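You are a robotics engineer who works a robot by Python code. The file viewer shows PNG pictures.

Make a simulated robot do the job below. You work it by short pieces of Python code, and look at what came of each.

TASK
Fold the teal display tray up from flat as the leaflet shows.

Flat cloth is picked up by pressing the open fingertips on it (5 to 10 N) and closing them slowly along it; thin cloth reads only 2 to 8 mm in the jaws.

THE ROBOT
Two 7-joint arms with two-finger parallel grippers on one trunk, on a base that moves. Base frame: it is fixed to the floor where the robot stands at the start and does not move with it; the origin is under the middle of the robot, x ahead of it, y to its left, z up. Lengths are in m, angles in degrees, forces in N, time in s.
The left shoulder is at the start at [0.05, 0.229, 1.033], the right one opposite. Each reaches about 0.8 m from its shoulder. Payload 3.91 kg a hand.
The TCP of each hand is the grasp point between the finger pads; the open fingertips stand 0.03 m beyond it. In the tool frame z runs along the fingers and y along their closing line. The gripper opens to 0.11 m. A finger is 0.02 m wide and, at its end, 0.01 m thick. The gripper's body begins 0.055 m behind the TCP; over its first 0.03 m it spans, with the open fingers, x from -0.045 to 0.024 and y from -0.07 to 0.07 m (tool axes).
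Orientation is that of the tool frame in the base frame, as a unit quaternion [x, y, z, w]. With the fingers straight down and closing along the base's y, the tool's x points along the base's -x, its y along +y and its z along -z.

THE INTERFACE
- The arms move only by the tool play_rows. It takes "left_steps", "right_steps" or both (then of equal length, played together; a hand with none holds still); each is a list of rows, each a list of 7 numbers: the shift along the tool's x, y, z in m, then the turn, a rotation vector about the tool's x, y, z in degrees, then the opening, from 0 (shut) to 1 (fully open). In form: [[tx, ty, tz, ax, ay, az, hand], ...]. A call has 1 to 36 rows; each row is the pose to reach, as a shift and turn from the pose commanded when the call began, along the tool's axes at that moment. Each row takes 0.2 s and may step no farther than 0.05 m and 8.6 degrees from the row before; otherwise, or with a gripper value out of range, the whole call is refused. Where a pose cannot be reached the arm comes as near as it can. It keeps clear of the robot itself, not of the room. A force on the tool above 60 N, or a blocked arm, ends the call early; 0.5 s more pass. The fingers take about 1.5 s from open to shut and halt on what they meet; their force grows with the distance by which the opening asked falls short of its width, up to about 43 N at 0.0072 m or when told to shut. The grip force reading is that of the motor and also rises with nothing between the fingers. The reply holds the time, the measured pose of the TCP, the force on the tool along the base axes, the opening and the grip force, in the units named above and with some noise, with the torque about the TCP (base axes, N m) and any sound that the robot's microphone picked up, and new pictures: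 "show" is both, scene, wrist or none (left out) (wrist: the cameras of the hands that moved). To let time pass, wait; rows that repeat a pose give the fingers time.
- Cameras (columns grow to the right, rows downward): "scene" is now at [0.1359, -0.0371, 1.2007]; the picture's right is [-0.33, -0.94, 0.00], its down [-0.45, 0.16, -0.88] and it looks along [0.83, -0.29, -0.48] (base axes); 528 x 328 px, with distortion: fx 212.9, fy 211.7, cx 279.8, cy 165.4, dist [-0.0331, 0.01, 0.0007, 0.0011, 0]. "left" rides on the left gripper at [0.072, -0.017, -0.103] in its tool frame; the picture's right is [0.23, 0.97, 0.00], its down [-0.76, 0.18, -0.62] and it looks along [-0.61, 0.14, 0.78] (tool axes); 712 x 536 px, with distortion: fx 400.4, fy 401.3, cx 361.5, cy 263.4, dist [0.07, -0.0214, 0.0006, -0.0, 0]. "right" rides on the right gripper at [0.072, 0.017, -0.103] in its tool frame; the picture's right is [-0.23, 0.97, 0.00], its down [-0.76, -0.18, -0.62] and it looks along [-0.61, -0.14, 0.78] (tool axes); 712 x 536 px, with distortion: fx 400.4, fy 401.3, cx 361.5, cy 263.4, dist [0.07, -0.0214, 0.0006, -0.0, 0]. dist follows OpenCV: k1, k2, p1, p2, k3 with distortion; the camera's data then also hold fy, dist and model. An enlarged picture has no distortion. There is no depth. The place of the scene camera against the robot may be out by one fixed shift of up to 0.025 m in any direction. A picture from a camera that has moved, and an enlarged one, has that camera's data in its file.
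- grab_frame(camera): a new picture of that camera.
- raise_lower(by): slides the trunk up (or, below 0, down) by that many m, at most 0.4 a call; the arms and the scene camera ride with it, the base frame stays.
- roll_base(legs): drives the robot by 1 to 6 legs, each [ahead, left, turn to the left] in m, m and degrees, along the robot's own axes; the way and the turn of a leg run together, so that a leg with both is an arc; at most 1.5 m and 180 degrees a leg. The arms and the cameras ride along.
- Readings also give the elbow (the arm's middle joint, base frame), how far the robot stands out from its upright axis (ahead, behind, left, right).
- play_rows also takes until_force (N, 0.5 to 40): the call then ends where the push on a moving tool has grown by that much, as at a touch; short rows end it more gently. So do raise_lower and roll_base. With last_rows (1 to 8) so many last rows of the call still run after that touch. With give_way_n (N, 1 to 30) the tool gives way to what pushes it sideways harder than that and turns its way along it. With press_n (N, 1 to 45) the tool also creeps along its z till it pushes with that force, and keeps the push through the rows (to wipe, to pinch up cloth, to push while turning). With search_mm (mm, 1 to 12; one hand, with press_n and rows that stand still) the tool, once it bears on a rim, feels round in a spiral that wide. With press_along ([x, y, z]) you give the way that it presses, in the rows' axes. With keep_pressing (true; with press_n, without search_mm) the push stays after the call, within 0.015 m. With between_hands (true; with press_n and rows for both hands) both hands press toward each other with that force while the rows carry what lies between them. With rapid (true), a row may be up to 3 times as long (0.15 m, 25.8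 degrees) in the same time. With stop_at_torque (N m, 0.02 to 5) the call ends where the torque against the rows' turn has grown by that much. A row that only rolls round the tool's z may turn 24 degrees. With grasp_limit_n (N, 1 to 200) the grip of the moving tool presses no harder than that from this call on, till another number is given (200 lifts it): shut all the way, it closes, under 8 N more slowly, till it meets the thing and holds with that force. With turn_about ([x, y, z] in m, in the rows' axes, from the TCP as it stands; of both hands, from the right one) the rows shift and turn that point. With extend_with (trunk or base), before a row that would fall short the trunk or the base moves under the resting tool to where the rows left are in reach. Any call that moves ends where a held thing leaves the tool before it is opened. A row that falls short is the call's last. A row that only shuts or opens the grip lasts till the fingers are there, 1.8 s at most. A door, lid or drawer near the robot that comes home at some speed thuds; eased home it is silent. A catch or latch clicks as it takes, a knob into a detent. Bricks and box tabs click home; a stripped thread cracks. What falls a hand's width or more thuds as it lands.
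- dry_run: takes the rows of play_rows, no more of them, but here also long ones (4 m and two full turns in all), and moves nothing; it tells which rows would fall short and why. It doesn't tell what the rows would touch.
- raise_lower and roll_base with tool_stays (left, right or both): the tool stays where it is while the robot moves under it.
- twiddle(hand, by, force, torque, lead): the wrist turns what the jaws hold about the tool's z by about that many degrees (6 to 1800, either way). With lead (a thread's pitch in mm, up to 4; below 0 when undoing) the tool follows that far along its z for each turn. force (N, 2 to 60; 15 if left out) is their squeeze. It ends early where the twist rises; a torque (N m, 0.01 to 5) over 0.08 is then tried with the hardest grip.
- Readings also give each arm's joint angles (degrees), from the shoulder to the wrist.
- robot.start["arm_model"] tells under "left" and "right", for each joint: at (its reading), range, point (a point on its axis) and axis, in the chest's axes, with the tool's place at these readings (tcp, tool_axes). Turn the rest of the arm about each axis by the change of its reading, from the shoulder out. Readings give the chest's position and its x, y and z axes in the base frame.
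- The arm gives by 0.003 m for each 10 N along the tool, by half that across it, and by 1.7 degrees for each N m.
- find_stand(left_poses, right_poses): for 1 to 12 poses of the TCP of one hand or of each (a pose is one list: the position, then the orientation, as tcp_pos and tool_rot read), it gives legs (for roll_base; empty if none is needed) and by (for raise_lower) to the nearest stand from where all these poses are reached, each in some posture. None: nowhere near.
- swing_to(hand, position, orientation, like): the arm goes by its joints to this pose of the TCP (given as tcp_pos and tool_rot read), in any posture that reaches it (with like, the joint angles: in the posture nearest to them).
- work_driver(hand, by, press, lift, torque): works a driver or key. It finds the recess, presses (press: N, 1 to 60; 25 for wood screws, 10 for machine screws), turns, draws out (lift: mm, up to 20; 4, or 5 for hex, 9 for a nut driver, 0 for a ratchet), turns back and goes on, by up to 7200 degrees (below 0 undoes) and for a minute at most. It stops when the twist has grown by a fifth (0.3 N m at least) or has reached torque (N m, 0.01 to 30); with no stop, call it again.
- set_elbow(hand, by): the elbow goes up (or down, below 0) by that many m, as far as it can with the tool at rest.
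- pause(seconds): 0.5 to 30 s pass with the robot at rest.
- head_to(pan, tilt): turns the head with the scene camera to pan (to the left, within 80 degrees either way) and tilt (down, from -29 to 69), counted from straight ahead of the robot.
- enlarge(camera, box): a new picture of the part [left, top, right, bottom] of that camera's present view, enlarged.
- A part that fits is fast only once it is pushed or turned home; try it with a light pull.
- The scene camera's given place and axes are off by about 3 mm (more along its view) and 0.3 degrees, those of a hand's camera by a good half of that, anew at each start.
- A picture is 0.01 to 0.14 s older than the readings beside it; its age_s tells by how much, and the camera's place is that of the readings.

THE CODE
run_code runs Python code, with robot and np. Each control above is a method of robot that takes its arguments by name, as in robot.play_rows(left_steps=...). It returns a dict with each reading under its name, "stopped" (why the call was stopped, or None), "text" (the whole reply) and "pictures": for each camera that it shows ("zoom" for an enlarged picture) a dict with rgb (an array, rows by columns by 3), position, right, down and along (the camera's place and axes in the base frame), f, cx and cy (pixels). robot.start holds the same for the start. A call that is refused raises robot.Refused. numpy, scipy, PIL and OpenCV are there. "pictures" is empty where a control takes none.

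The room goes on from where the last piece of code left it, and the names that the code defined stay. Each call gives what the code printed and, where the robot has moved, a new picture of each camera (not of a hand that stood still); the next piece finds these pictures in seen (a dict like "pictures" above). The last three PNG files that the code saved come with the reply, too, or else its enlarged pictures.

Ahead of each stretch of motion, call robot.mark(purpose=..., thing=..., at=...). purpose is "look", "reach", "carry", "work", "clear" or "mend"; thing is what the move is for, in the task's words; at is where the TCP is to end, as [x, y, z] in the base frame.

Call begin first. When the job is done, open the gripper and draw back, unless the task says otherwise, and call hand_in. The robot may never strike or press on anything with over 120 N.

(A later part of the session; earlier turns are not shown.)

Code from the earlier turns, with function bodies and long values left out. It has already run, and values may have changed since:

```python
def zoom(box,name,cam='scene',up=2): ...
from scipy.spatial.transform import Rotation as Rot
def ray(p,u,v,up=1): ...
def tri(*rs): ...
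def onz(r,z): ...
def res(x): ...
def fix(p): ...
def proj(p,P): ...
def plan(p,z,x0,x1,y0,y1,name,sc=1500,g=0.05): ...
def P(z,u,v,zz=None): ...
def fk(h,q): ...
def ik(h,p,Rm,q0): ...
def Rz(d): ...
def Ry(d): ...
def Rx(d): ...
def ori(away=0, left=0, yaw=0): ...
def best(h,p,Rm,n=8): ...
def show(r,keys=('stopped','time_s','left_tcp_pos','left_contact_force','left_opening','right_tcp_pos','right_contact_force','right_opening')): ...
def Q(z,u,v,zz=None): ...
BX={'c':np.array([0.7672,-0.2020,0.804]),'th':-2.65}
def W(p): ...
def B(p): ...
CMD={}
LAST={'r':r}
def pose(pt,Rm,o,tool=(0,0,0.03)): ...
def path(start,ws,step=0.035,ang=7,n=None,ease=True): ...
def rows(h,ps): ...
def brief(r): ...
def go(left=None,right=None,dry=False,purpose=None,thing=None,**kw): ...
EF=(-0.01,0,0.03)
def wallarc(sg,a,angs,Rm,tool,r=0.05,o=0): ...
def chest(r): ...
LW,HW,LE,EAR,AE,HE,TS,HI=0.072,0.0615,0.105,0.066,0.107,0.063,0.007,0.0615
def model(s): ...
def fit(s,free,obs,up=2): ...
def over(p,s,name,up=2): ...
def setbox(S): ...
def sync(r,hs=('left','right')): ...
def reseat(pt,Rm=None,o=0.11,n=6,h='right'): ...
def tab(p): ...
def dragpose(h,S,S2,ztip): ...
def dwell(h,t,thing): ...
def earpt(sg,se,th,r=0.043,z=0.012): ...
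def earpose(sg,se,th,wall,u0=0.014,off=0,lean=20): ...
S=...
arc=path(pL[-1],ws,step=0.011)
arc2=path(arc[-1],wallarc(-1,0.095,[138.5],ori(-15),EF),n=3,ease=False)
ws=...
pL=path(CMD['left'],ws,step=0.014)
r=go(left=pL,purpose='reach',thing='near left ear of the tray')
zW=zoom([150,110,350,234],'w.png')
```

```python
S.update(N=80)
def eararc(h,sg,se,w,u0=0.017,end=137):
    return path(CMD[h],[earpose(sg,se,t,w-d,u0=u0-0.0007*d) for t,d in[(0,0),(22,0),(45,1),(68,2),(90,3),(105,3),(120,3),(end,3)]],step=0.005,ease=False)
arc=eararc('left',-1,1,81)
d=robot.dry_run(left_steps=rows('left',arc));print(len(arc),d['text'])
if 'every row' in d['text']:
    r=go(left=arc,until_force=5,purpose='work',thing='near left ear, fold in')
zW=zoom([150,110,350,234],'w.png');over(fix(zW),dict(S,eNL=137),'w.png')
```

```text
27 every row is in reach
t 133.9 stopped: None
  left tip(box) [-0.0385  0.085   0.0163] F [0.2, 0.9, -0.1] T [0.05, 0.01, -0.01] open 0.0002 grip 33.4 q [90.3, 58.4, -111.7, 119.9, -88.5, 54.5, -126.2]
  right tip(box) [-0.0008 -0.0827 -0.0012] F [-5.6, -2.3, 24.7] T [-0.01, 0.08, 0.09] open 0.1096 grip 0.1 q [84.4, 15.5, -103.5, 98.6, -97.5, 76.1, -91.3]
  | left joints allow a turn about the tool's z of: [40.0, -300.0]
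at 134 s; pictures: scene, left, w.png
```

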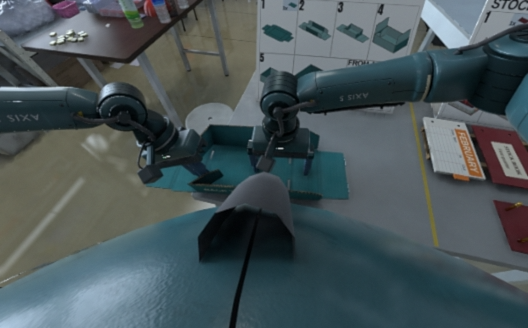

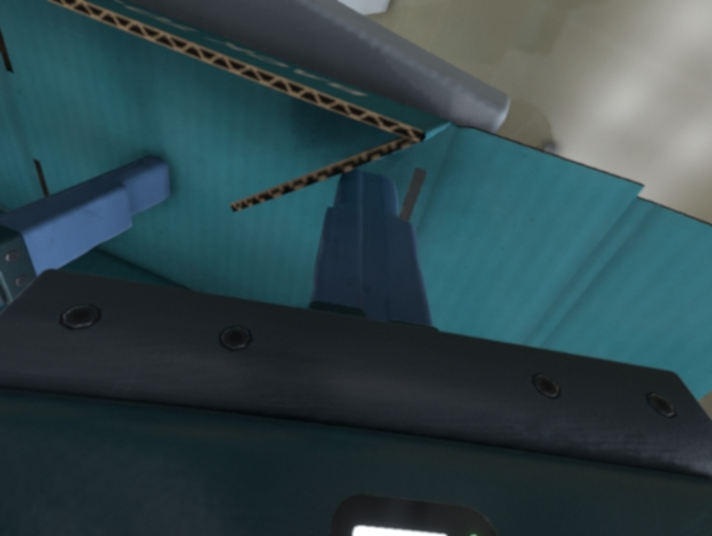

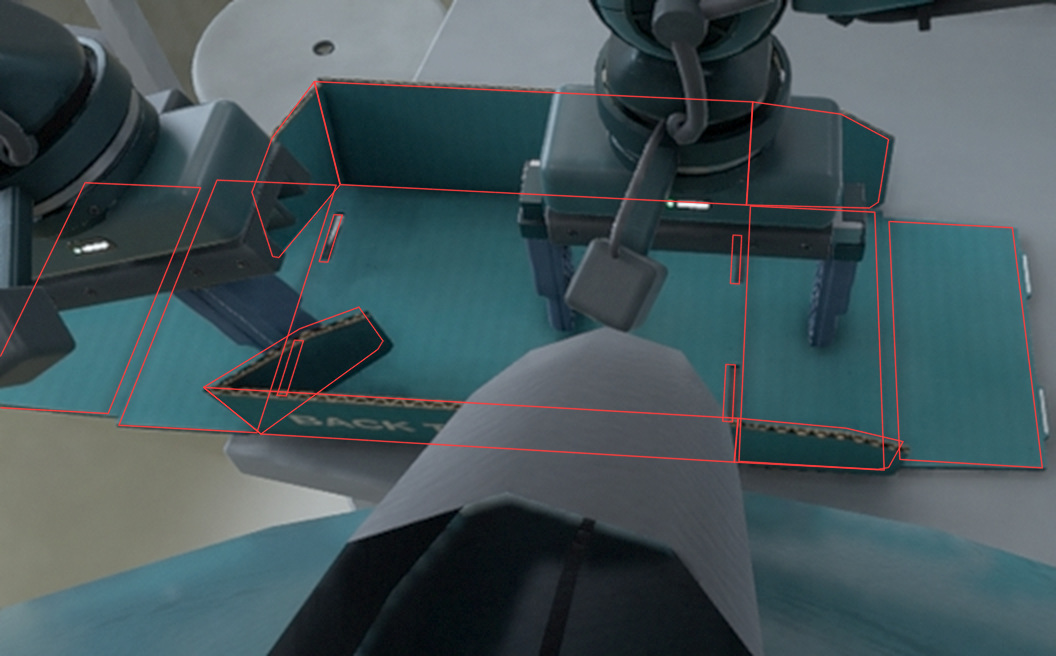

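```python
r=dwell('left',4,'near left ear, hold the crease')
zl=fix(dict(robot.start['pictures']['scene']))
bl=onz(ray(zl,243.5,149),0.801);br=onz(ray(zl,337,148.5),0.801);print(bl,br)
e=(br-bl);wd=np.linalg.norm(e);e/=wd
for uv,p0 in(((243,82),bl),((335,83),br)):
    o,d=ray(zl,*uv);print('top',o+d*((p0-o)@e)/(d@e))
def wallgrip(sg,a,wall,o,u=0.026,yaw=90,lean=0):
    w=np.radians(wall);uu=np.array([sg*np.cos(w),0,np.sin(w)]);nn=np.array([-sg*np.sin(w),0,np.cos(w)])
    return pose(np.array([sg*LW,a,0])+u*uu-0.0015*nn,ori(sg*(90-wall),lean,yaw),o)
ws=[earpose(-1,1,105,78,u0=0.017),earpose(-1,1,68,80,u0=0.022),pose((-0.045,0.14,0.075),ori(-4,14,30),0.005),wallgrip(-1,0.075,84,0.03,u=0.09,yaw=75,lean=8),wallgrip(-1,0.065,81,0.034,u=0.065,yaw=90,lean=8),wallgrip(-1,0.06,81,0.03,lean=8)]
pL=path(CMD['left'],ws,step=0.02,ang=7.3)
go(left=pL,dry=True)
pR=[CMD['right']]*4+[pose((0,-0.1,0.08),ori(),0.05),pose((0.1,-0.16,0.08),ori(10,-10),0)]+[earpose(1,-1,t,79) for t in(-16,0,45,90,136,68)]+[pose((-0.08,-0.16,0.08),ori(-10,-20),0)]+[earpose(-1,-1,t,81) for t in(-16,0,20,45,90,136)]
go(left=pL[5::6][:3]+[pL[-1]],right=pR,dry=True)
```

```text
dwell 137.9 [0.7, 1.3, -0.3]
[ 1.0215 -0.172   0.801 ] [ 0.8866 -0.5735  0.801 ]
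top [ 1.1509 -0.2155  1.072 ]
top [ 1.046  -0.627   1.0622]
dry 20 every row is in reach
dry 19 every row is in reach
at 138 s; pictures: scene
```

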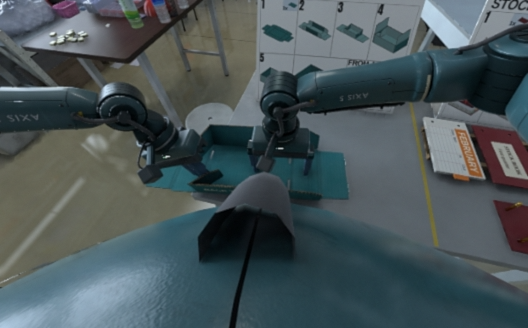

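```python
sync(LAST['r'],['right'])
pR=[CMD['right']]*5+path(CMD['right'],[pose((0.0,-0.086,0.02),ori(),0.10),pose((0.05,-0.13,0.078),ori(6,-6),0.05),pose((0.108,-0.16,0.07),ori(14,-15),0.01),earpose(1,-1,-18,78,u0=0.017)],n=len(pL)-5+2)
for p,Rm,o in pR[4:]: print(B(p+0.03*Rm[:,2]),round(o,3))
d=robot.dry_run(left_steps=rows('left',pL+[pL[-1]]*2),right_steps=rows('right',pR));print(d['text'])
```

```text
[ 0.0007 -0.0811 -0.0093] 0.11
[-0.0002 -0.0832  0.0063] 0.105
[-0.     -0.0859  0.0197] 0.1
[ 0.0016 -0.0895  0.0306] 0.094
[ 0.0061 -0.0947  0.0423] 0.087
[ 0.0134 -0.1016  0.0541] 0.079
[ 0.0234 -0.11    0.0651] 0.071
[ 0.0352 -0.1192  0.0736] 0.062
[ 0.0473 -0.1281  0.0778] 0.052
[ 0.0607 -0.1362  0.0779] 0.043
[ 0.0783 -0.1447  0.0768] 0.033
[ 0.0947 -0.1522  0.0748] 0.024
[ 0.1054 -0.1576  0.0723] 0.016
[ 0.108  -0.1605  0.0689] 0.009
[ 0.1077 -0.1624  0.0584] 0.007
[ 0.1068 -0.1637  0.0422] 0.004
[ 0.105  -0.1647  0.0237] 0.002
[ 0.102  -0.1651  0.0047] 0.0
every row is in reach
at 138 s; pictures: scene
```

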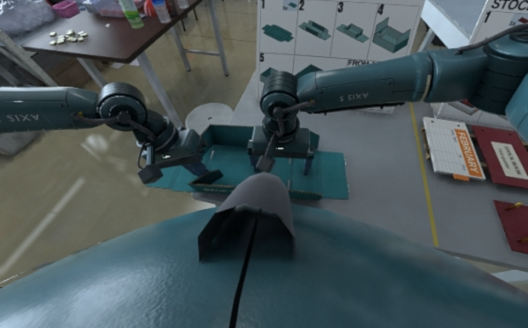

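```python
pR=[CMD['right']]*5+path(CMD['right'],[pose((0.0,-0.086,0.02),ori(),0.10),pose((0.05,-0.13,0.082),ori(6,-6),0.05),pose((0.110,-0.16,0.074),ori(14,-15),0.01),earpose(1,-1,-18,78,u0=0.026)],n=len(pL)-5+2)
r=go(left=pL,right=pR,purpose='reach',thing='near long wall (to hold) and far right ear')
zW=zoom([150,110,350,234],'w.png');over(fix(zW),dict(S,eNL=80),'w.png')
```

```text
t 143.2 stopped: None
  left tip(box) [-0.079   0.0583  0.0253] F [0.0, 0.3, -0.1] T [-0.02, -0.01, 0.0] open 0.031 grip 0.1 q [91.6, 51.4, -112.5, 135.9, -113.0, 65.6, -5.0]
  right tip(box) [ 0.1039 -0.1683  0.0113] F [0.1, -0.1, 0.1] T [0.0, 0.01, 0.02] open 0.0 grip 33.5 q [75.8, 27.6, -88.4, 68.0, -71.8, 81.4, -136.1]
  | left joints allow a turn about the tool's z of: [180.0, -180.0]
  | right joints allow a turn about the tool's z of: [330.0, -30.0]
at 143 s; pictures: scene, right, left, w.png
```

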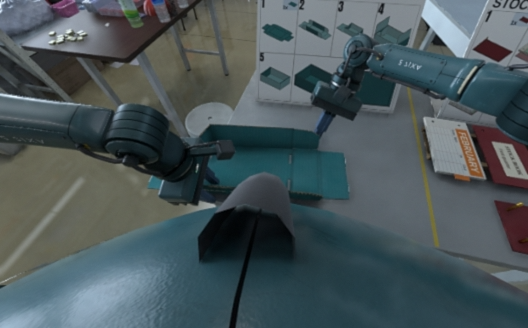

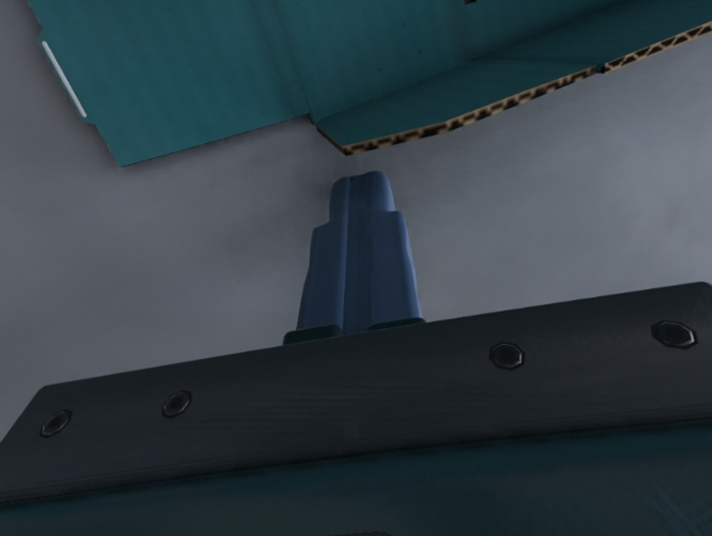

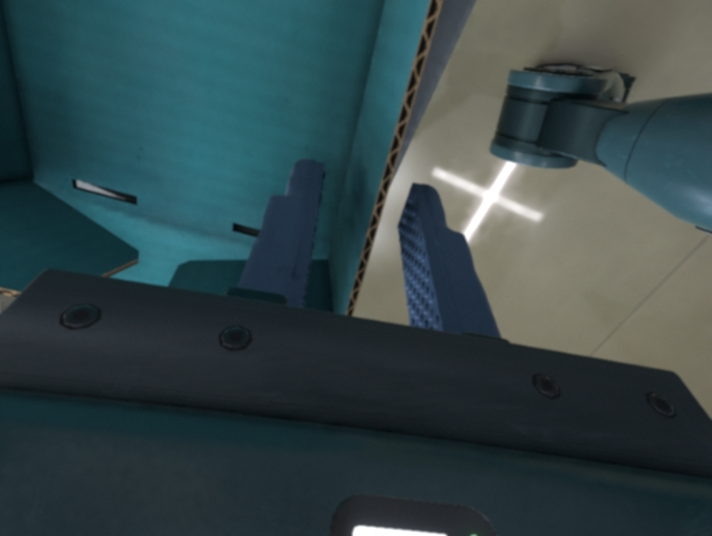

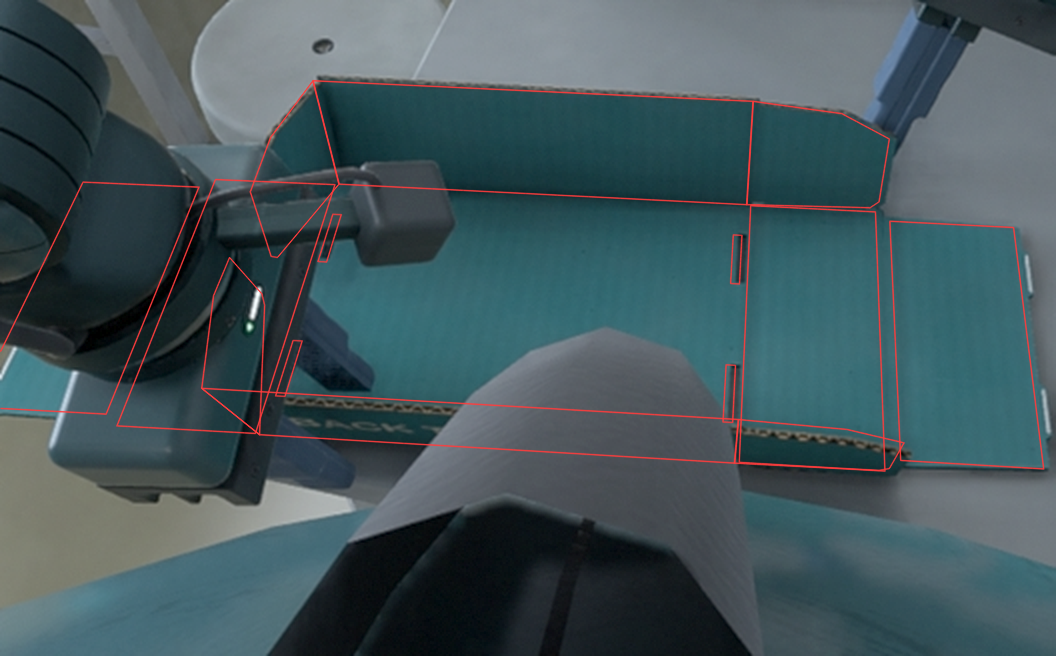

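```python
r=go(left=[CMD['left'][:2]+(0,)],grasp_limit_n=30,purpose='reach',thing='near long wall, pinch it to hold the tray')
zW=zoom([150,110,350,234],'w.png');over(fix(zW),dict(S,eNL=80,N=81),'w.png')
zR=zoom([0,0,712,300],'o2.png','right');over(zR,S,'o2.png')
```

```text
t 144.6 stopped: None
  left tip(box) [-0.0789  0.0583  0.0257] F [0.2, -0.1, -1.0] T [-0.01, -0.02, -0.03] open 0.0019 grip 41.1 q [91.7, 51.4, -112.4, 135.9, -113.1, 65.6, -5.0]
  right tip(box) [ 0.1039 -0.1684  0.0113] F [0.5, 0.2, -0.9] T [0.0, 0.02, 0.02] open 0.0 grip 33.2 q [75.8, 27.6, -88.4, 68.0, -71.8, 81.4, -136.1]
  | left joints allow a turn about the tool's z of: [180.0, -180.0]
at 145 s; pictures: scene, left, w.png, o2.png
```

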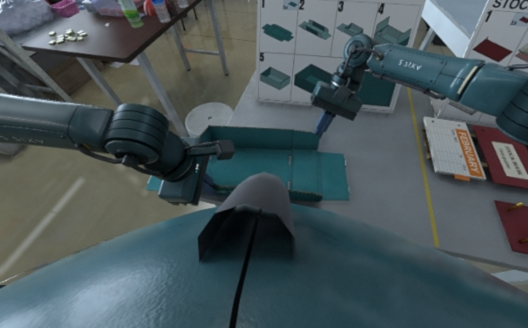

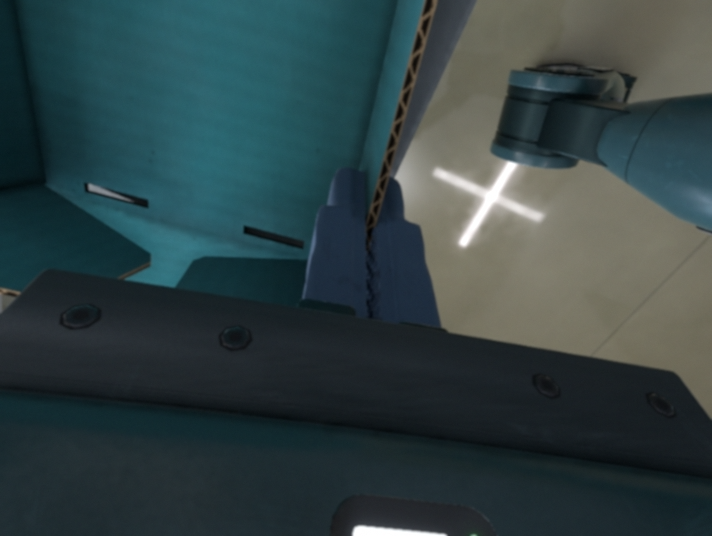

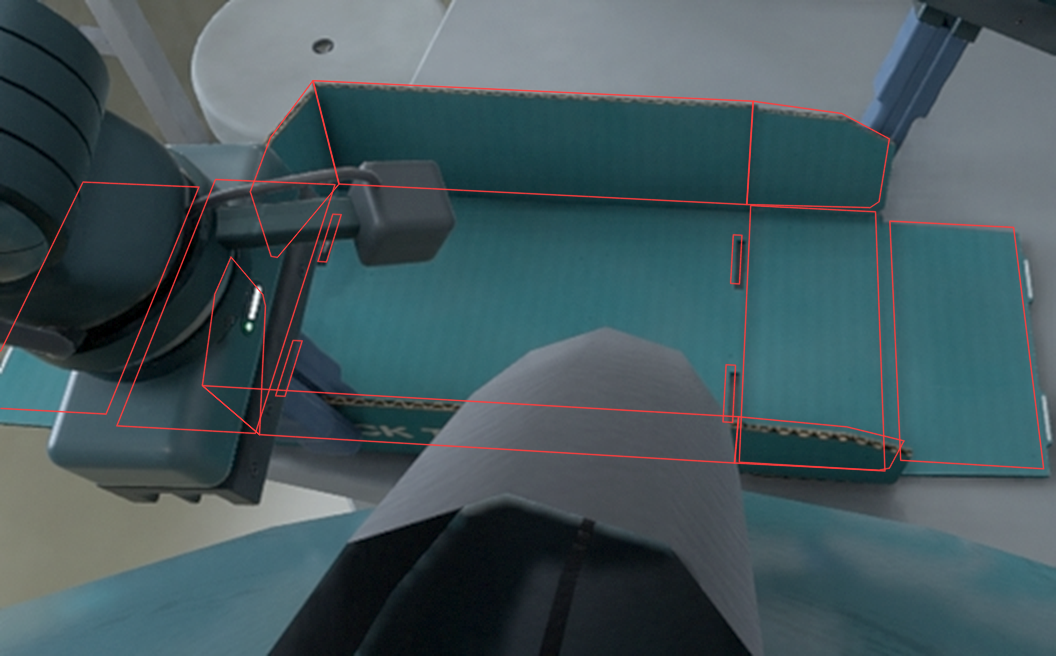

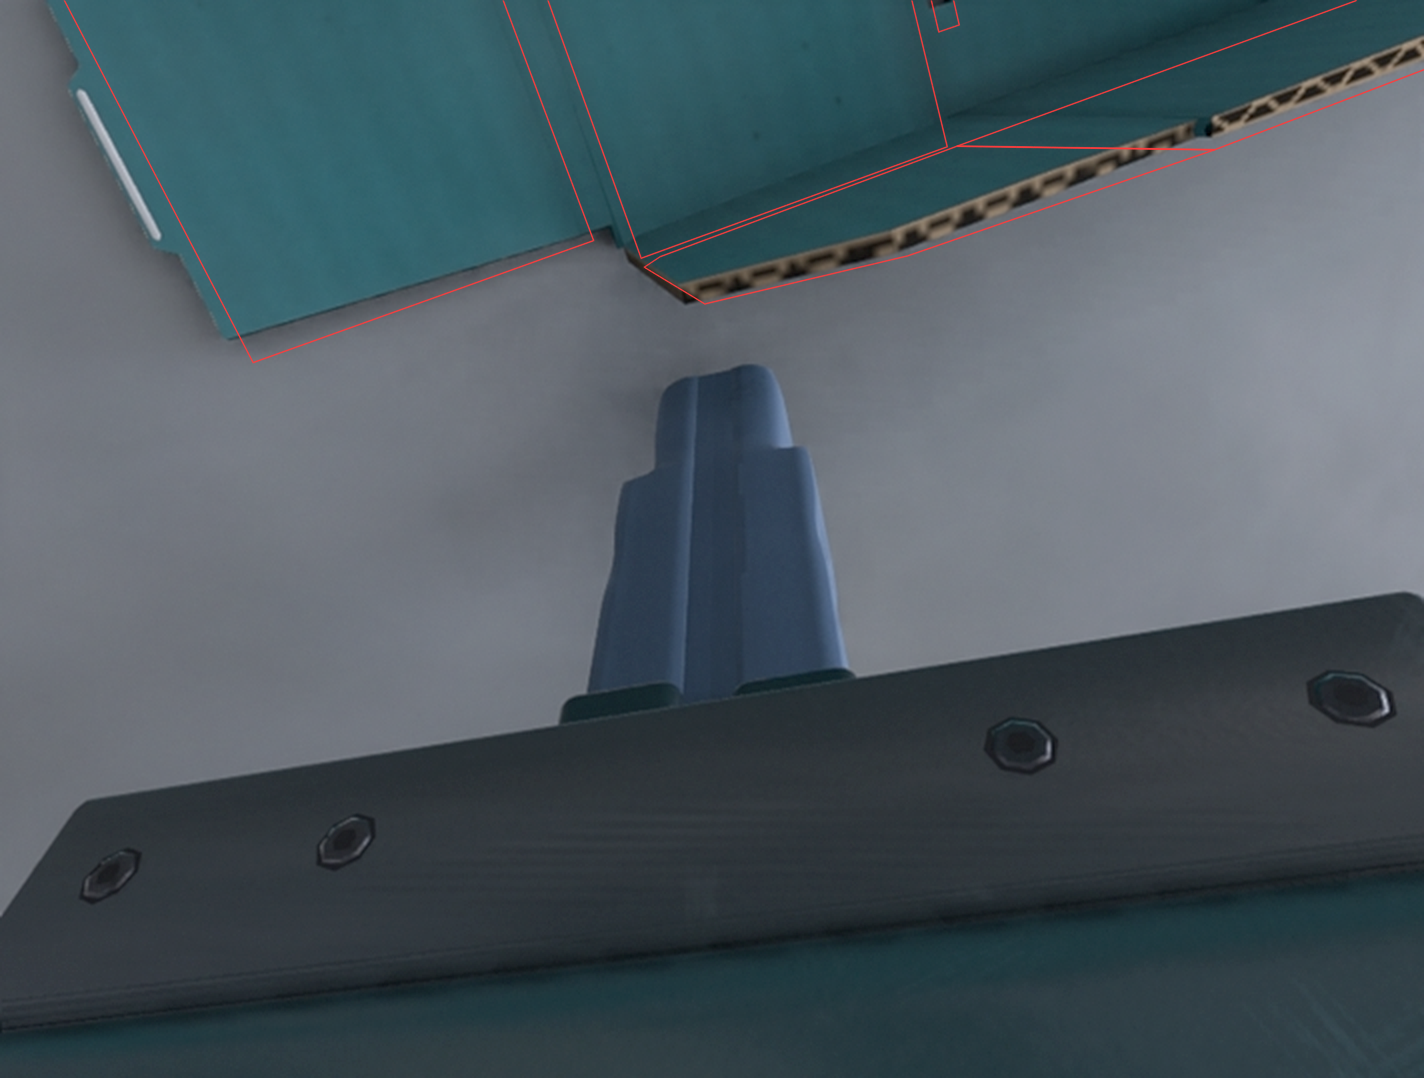

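```python
S=fit(dict(S,eNL=80,N=81),['x','y','th'],[(fix(zW),{'innerFR':(1017,231),'innerNR':(1048,475)}),(zR,{'innerFR':(228,340),'end1FR':(617,245)}),(seen['left'],{'slotFLoi':(84,183),'slotFLio':(148,208),'slotNLii':(244,226)})])
setbox(S)
def doear(h,sg,se,w,thing,u0=0.019,end=137):
    arc=eararc(h,sg,se,w,u0,end)
    d=robot.dry_run(**{h+'_steps':rows(h,arc)});print(len(arc),d['text'])
    if 'every row' in d['text']: return go(**{h:arc},until_force=4,purpose='work',thing=thing)
r=doear('right',1,-1,79,'far right ear, fold in')
zW=zoom([150,110,350,234],'w.png');over(fix(zW),dict(S,eFR=137),'w.png')
```

```text
{'x': 0.7508, 'y': -0.1246, 'th': -13.4558} rms mm 0.69
29 every row is in reach
t 150.8 stopped: None
  left tip(box) [-0.075   0.0598  0.0249] F [0.5, 0.7, 1.4] T [-0.01, -0.04, 0.15] open 0.0022 grip 26.7 q [92.7, 51.1, -113.5, 136.0, -113.1, 65.1, -4.4]
  right tip(box) [ 0.04  -0.089  0.014] F [-1.1, -0.2, 0.9] T [0.0, 0.0, 0.04] open 0.0 grip 33.7 q [78.2, 30.4, -94.7, 102.1, -97.3, 62.6, -104.6]
  | right joints allow a turn about the tool's z of: [280.0, -60.0]
at 151 s; pictures: scene, right, w.png
```

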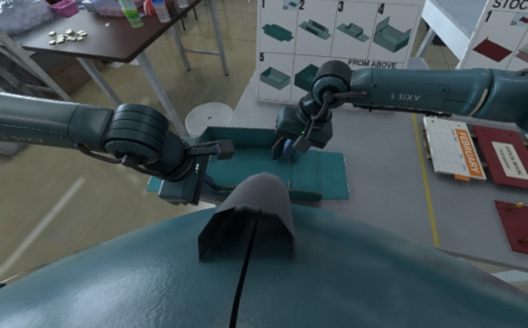

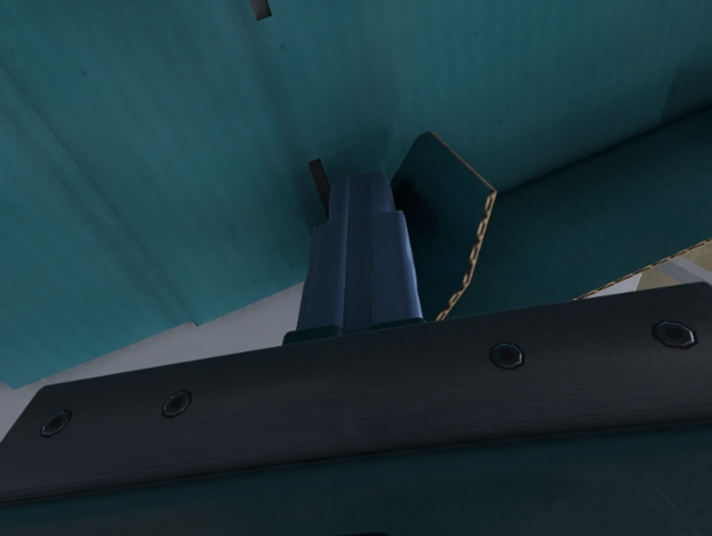

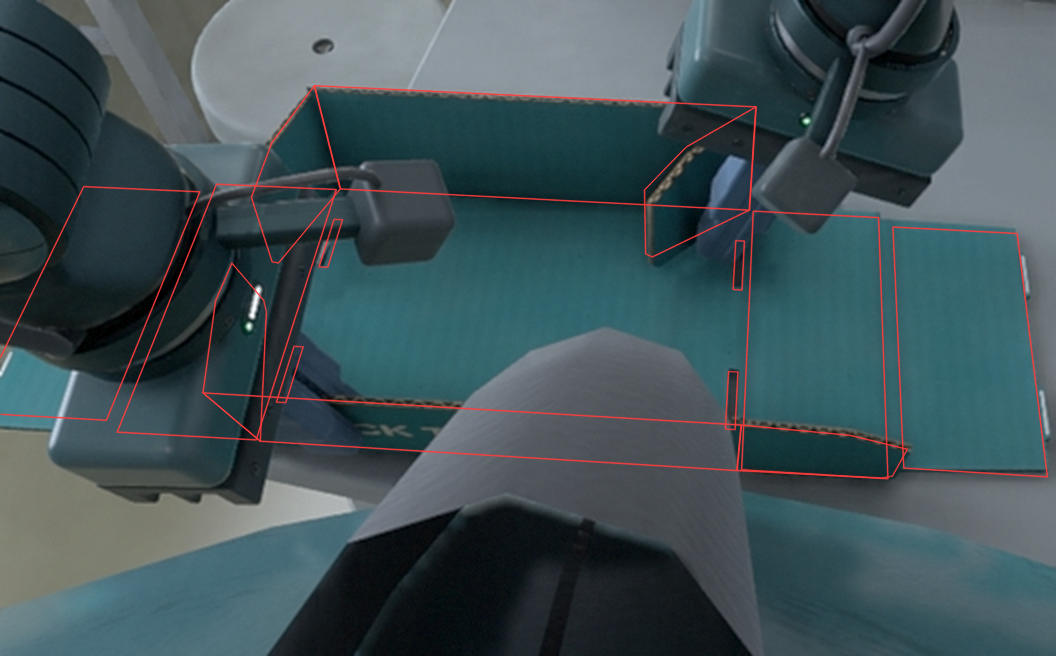

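```python
r=dwell('right',4,'far right ear, hold the crease')
ws=[earpose(1,-1,105,77,u0=0.017),earpose(1,-1,64,79,u0=0.022),pose((-0.02,-0.152,0.066),ori(-2,-18),0),pose((-0.085,-0.16,0.078),ori(-8,-18),0),pose((-0.106,-0.163,0.06),ori(-12,-19),0),earpose(-1,-1,-14,81,u0=0.026)]
pR=path(CMD['right'],ws,step=0.02)
d=robot.dry_run(right_steps=rows('right',pR));print(d['text'])
if 'every row' in d['text']: r=go(right=pR,purpose='reach',thing='near right ear of the tray')
zW=zoom([150,110,350,234],'w.png');over(fix(zW),dict(S,eFR=76),'w.png')
```

```text
dwell 154.8 [-0.5, -0.6, 0.9]
right hand would fall short: row 12, 13, 14, 15, 16 (row 12: joint 4 at its end (1 is at the shoulder); short by 0.007 m and 1.0 degrees; the last pose is in reach with the trunk moved by 0.05 m; with extend_with the robot looks for a place from which the rows are in reach)
at 155 s; pictures: scene, w.png
```

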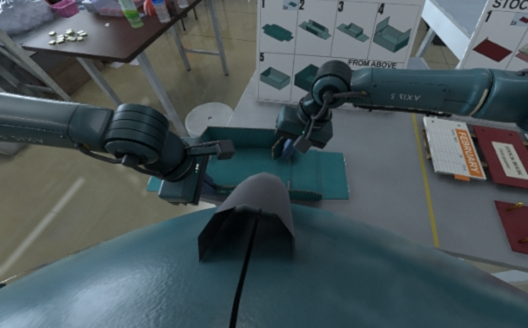

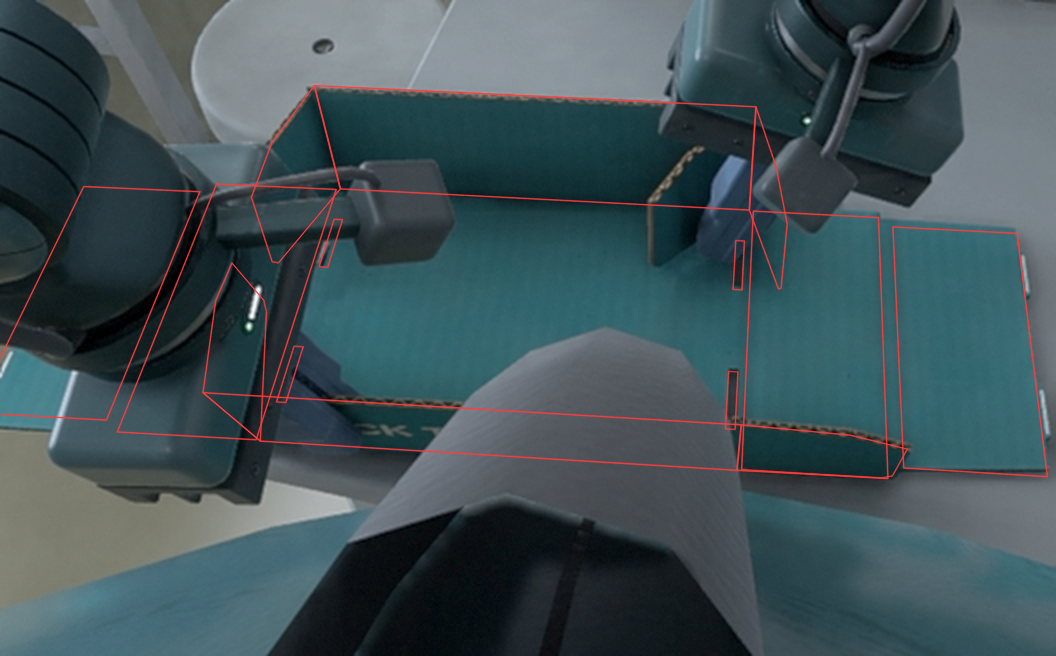

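```python
S2=dict(S,x=0.8171,y=-0.1975,th=-10)
def moved(ps,S,S2,fs,lift=0):
    out=[]
    for (p,Rm,o),f in zip(ps,fs):
        d=Rz(f*(S2['th']-S['th']));c0=np.array([S['x'],S['y'],0]);c1=c0+f*(np.array([S2['x'],S2['y'],0])-c0)
        out.append((c1+d@(p-c0)+[0,0,lift*min(1,8*f,8*(1-f))],d@Rm,o))
    return out
n=len(pR);u=np.clip((np.arange(1,n+1)-4)/(n-5),0,1);fs=u*u*(3-2*u)
pR2=moved(pR,S,S2,fs);pL2=moved([CMD['left']]*n,S,S2,fs,0.003)
d=robot.dry_run(left_steps=rows('left',pL2),right_steps=rows('right',pR2));print(d['text'])
if 'every row' in d['text']:
    r=go(left=pL2,right=pR2,purpose='carry',thing='tray, slide it farther onto the table')
    S=dict(S2,eFR=76);setbox(S)
zW=zoom([170,95,390,231],'w.png');over(fix(zW),S,'w.png')
```

```text
every row is in reach
t 158.5 stopped: None
  left tip(box) [ 0.0005 -0.0012  0.0255] F [-0.3, 0.0, 1.6] T [-0.05, 0.01, -0.07] open 0.0022 grip 26.2 q [90.7, 34.7, -107.8, 117.7, -106.3, 65.4, -3.8]
  right tip(box) [-0.0084 -0.2279  0.013 ] F [-0.3, -0.2, 0.2] T [0.03, -0.03, -0.01] open 0.0 grip 33.5 q [74.1, 63.1, -98.6, 131.0, -121.2, 53.8, -107.6]
  | left joints allow a turn about the tool's z of: [170.0, -180.0]
  | right joints allow a turn about the tool's z of: [290.0, -70.0]
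at 159 s; pictures: scene, right, left, w.png
```

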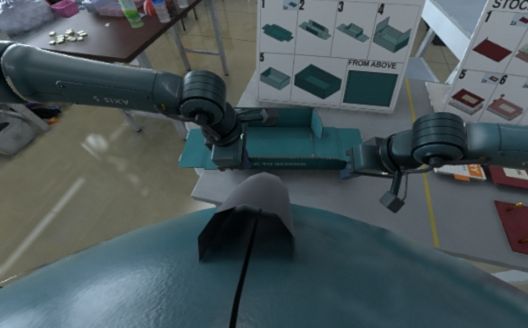

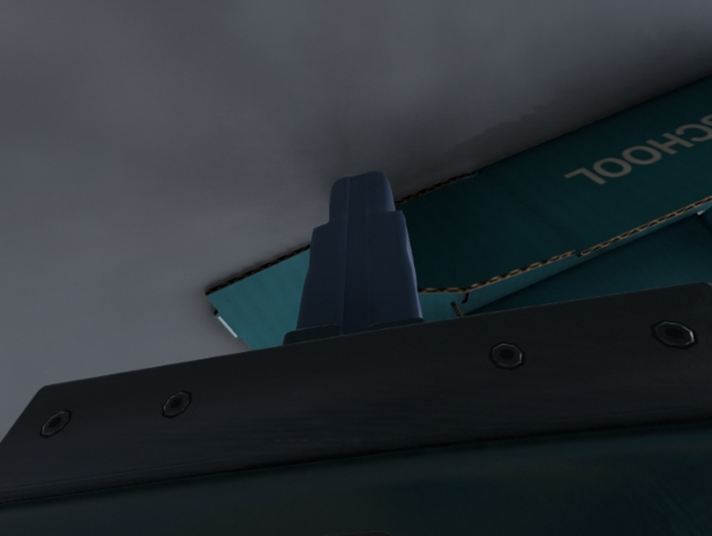

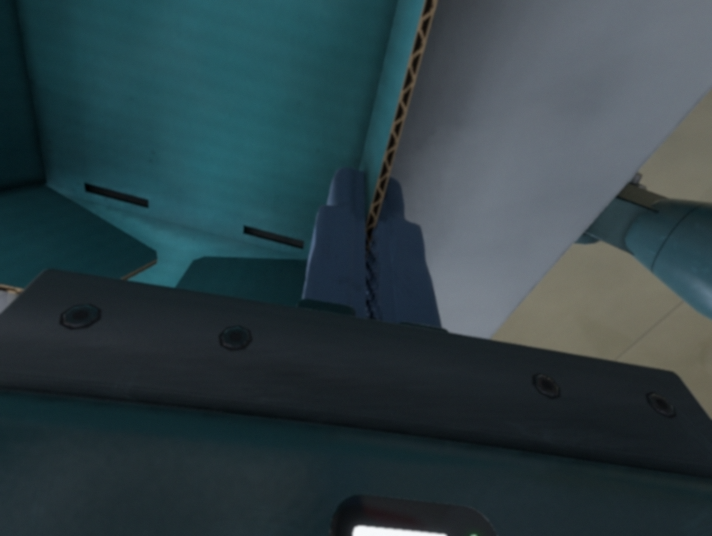

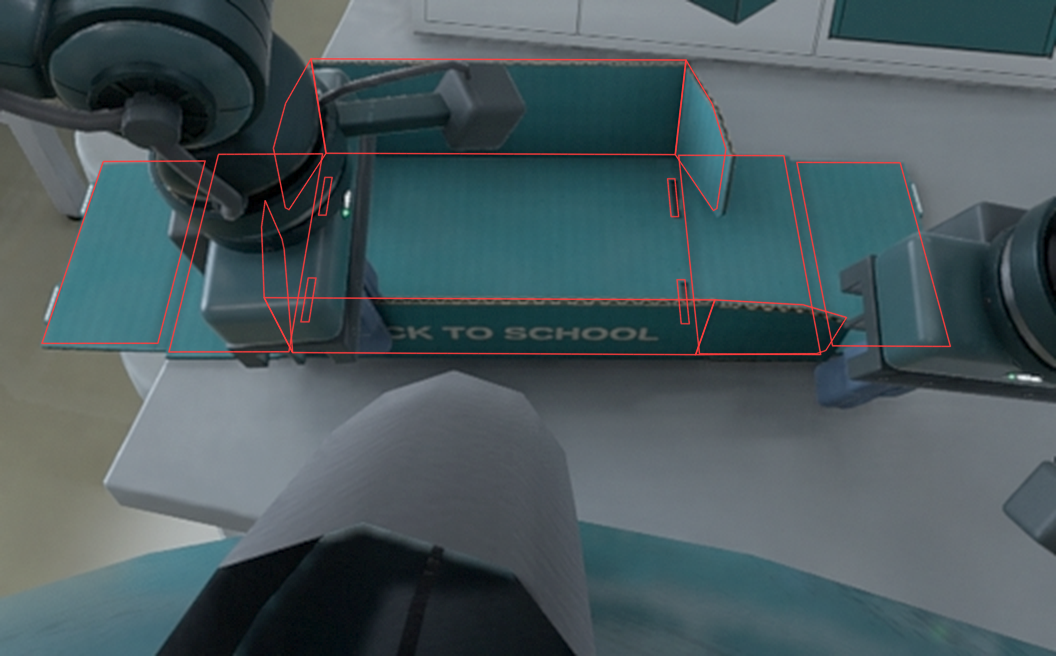

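```python
r=doear('right',-1,-1,84,'near right ear, fold in',end=138)
zW=zoom([170,95,390,231],'w.png');over(fix(zW),dict(S,eNR=137),'w.png')
```

```text
28 every row is in reach
t 164.8 stopped: None
  left tip(box) [-0.0775  0.0592  0.0254] F [-0.9, 1.1, 0.9] T [-0.01, -0.03, 0.09] open 0.0022 grip 26.7 q [90.6, 34.7, -107.9, 117.7, -106.6, 65.4, -3.7]
  right tip(box) [-0.0383 -0.0875  0.0119] F [-0.2, -1.6, -0.2] T [-0.05, 0.02, 0.02] open 0.0 grip 33.2 q [78.5, 38.8, -95.2, 103.3, -92.9, 62.3, -116.6]
  | right joints allow a turn about the tool's z of: [290.0, -50.0]
at 165 s; pictures: scene, right, w.png
```

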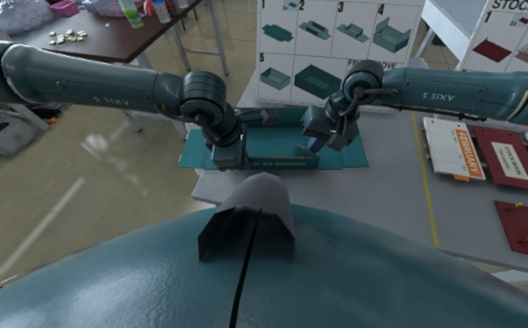

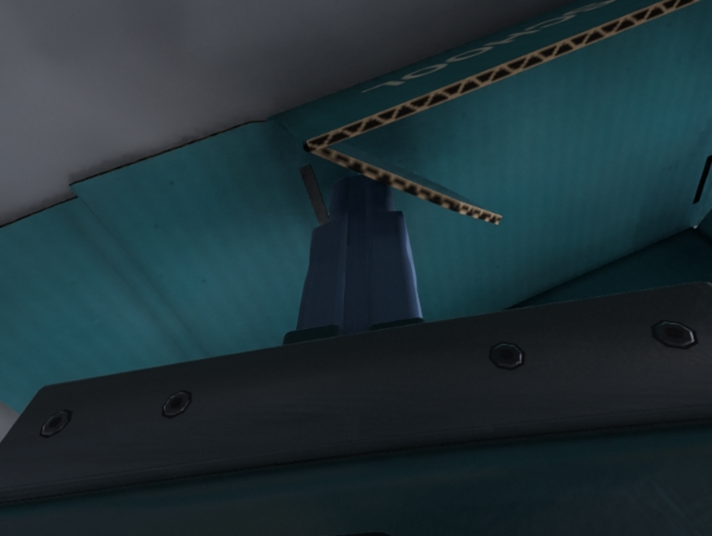

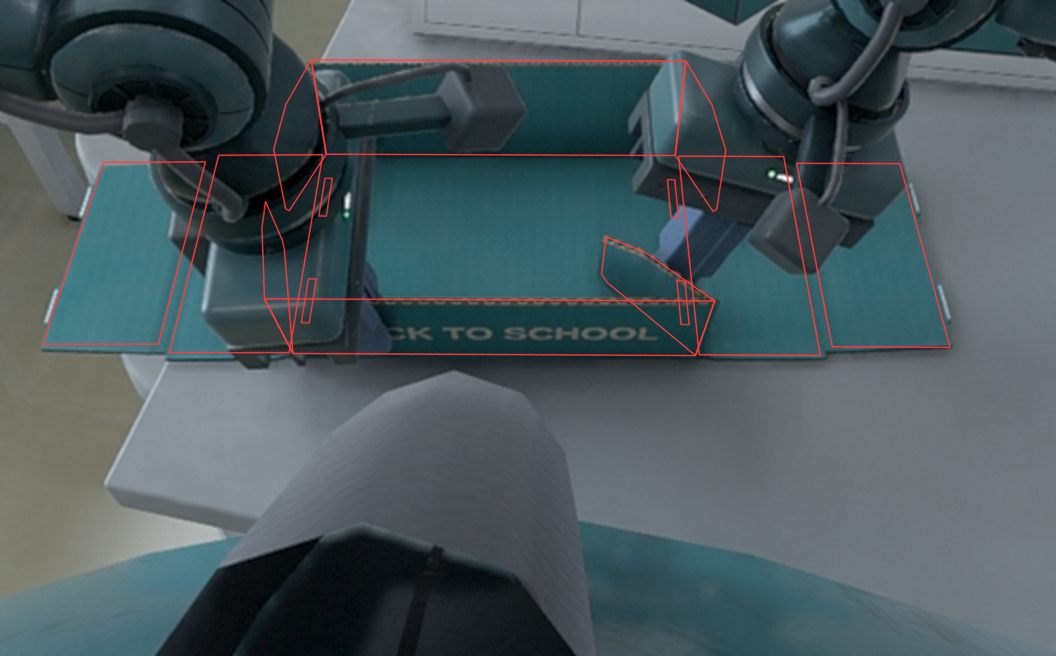

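```python
r=dwell('right',4,'near right ear, hold the crease')
sc=fix(seen['scene'])
for uv in((433,171),(422,118)): print('pad',B(onz(ray(sc,*uv),0.825)))
def EP(se,s,z,lean,b=-0.03,o=0):
    "inner finger's back tip corner at s (inward of the end crease), z"
    return pose((b,se*(AE-s),z),ori(0,se*lean),o,(0,-se*(0.009+o/2),0.028))
def flap(se,phi,lean,r=0.120,b=-0.03,o=0):
    t=np.radians(phi);return EP(se,-r*np.cos(t)-0.002*np.sin(t),r*np.sin(t)-0.0015-0.002*np.cos(t),lean,b,o)
def tilted(ps,deg,a0):
    ax=Rz(BX['th'])@np.array([1.,0,0]);d=Rot.from_rotvec(ax*np.radians(deg)).as_matrix();c=W((0,a0,-0.003))
    return (c+d@(ps[0]-c),d@ps[1],ps[2])
HL=CMD['left']
ws=[earpose(-1,-1,105,81,u0=0.018),earpose(-1,-1,64,82,u0=0.022),EP(-1,-0.10,0.03,32),EP(-1,-0.146,0.021,40)]
pR=path(CMD['right'],ws,step=0.02)
pL=[HL]*(len(pR)-1)+[tilted(HL,-6.5*f,0.17) for f in(0.15,0.45,0.8,1)]
pR2=path(pR[-1],[EP(-1,-0.119,0.017,40)]+[flap(-1,p,l) for p,l in[(20,40),(35,38),(50,35),(65,32)]],step=0.014)
pR3=path(pR2[-1],[flap(-1,p,l) for p,l in[(78,29),(90,26)]],step=0.02)
go(left=pL,right=pR+pR2+pR3,dry=True)
p,Rm,o=pR[-1]
for c in[(0.024,-0.065,-0.055),(-0.045,-0.065,-0.055),(0,-0.065,-0.11)]: print(B(p+Rm@np.array(c)))
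print(B(pL[-1][0])-B(HL[0]))
```

```text
dwell 168.8 [-0.4, -0.8, -0.5]
pad [-0.0914 -0.3798  0.021 ]
pad [ 0.0888 -0.4208  0.021 ]
dry 27 every row is in reach
[-0.054 -0.363  0.037]
[ 0.015 -0.363  0.037]
[-0.03   -0.3984  0.0791]
[0.     0.0072 0.0115]
at 169 s; pictures: scene
```

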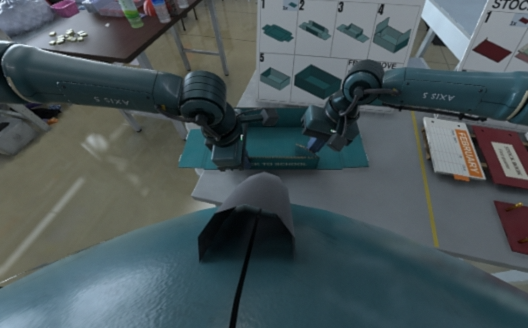

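```python
r=go(left=pL,right=pR,purpose='reach',thing='right end wall of the tray',main='right')
zW=zoom([190,95,410,231],'w.png')
```

```text
t 172.1 stopped: None
  left tip(box) [-0.0761  0.0628  0.0383] F [-1.6, -0.1, 0.3] T [0.12, -0.04, 0.02] open 0.0022 grip 26.8 q [90.1, 40.5, -106.0, 120.1, -105.5, 60.6, -6.9]
  right tip(box) [-0.0314 -0.2604  0.0102] F [0.7, 0.3, 0.4] T [-0.01, 0.03, 0.02] open 0.0 grip 33.6 q [67.0, 66.1, -86.9, 92.9, -59.2, 58.7, -169.1]
  | left joints allow a turn about the tool's z of: [170.0, -180.0]
  | right joints allow a turn about the tool's z of: [360.0, 0.0]
at 172 s; pictures: scene, right, left, w.png
```

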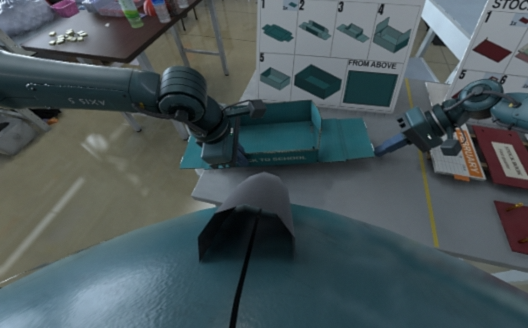

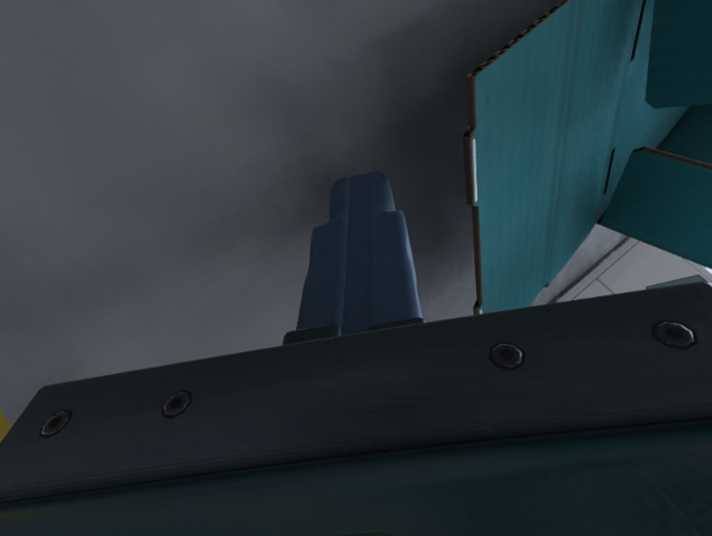

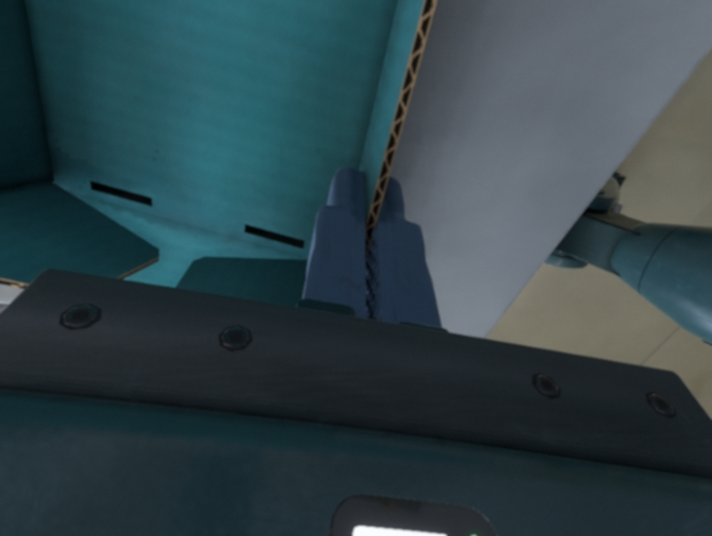

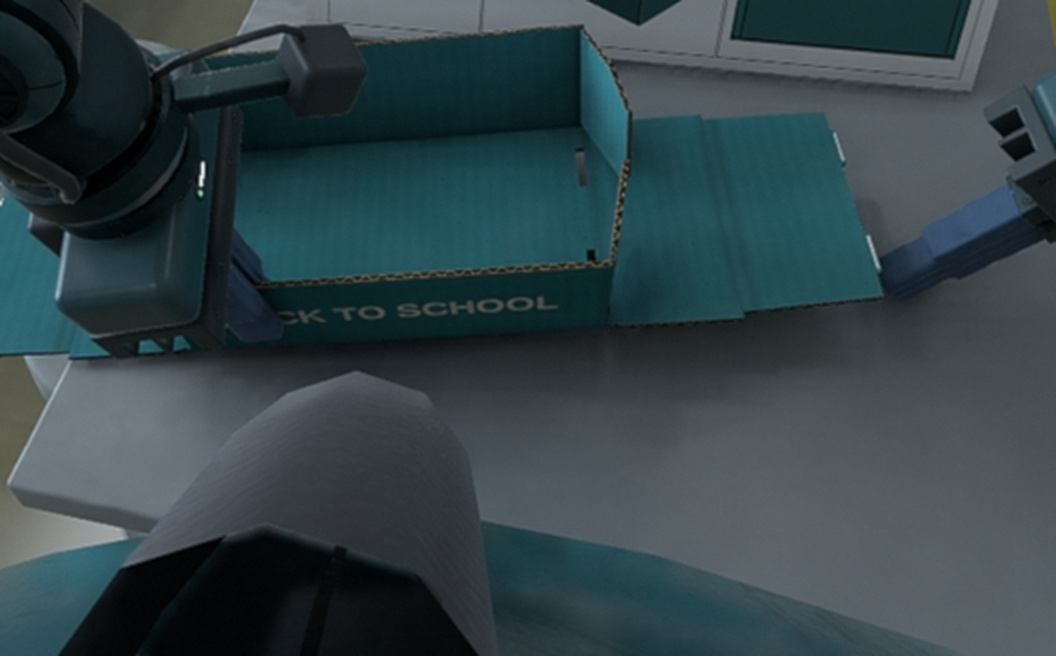

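```python
X,e=tri(ray(fix(zW),882,294,2),ray(seen['right'],475,73));print(B(X),e)
pR2=path(CMD['right'],[EP(-1,-0.130,0.018,40,b=-0.014),EP(-1,-0.118,0.020,40,b=-0.011)]+[flap(-1,p,l,b=-0.011) for p,l in[(20,40),(35,38),(50,35),(65,32)]],step=0.012)
k=5
pL=[CMD['left']]*k+[tilted(HL,-6.5*f,0.17) for f in(0.9,0.7,0.45,0.2,0.05,0)]
for (p,Rm,o) in pR2[:9]: print(B(p+Rm@np.array((0,0.009,0.028))))
if B(X)[2]>0.034:
    r=go(left=pL,right=pR2,purpose='work',thing='right end wall, fold up',main='right')
    S.update(eNR=78)
    zW=zoom([260,80,390,180],'w.png');over(fix(zW),dict(S,R=65),'w.png')
```

```text
[-0.0679 -0.2363  0.048 ] [0.0004, 0.0004]
[-0.0227 -0.248   0.019 ]
[-0.0168 -0.2416  0.0181]
[-0.0126 -0.2332  0.0182]
[-0.011  -0.2242  0.0209]
[-0.011  -0.2215  0.0332]
[-0.011  -0.2174  0.0456]
[-0.011  -0.2115  0.0574]
[-0.011  -0.2047  0.0683]
[-0.011 -0.197  0.078]
t 175.4 stopped: None
  left tip(box) [-0.0756  0.0584  0.0253] F [0.1, 1.2, 0.5] T [-0.2, 0.02, 0.03] open 0.0022 grip 26.8 q [91.4, 34.5, -108.4, 117.4, -105.9, 64.7, -3.8]
  right tip(box) [-0.0117 -0.1665  0.0973] F [-0.6, -0.4, -0.8] T [-0.02, 0.01, 0.01] open 0.0 grip 33.1 q [83.1, 55.1, -88.8, 101.6, -71.1, 63.9, -139.3]
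  | left joints allow a turn about the tool's z of: [170.0, -180.0]
  | right joints allow a turn about the tool's z of: [330.0, -30.0]
at 175 s; pictures: scene, right, left, w.png
```

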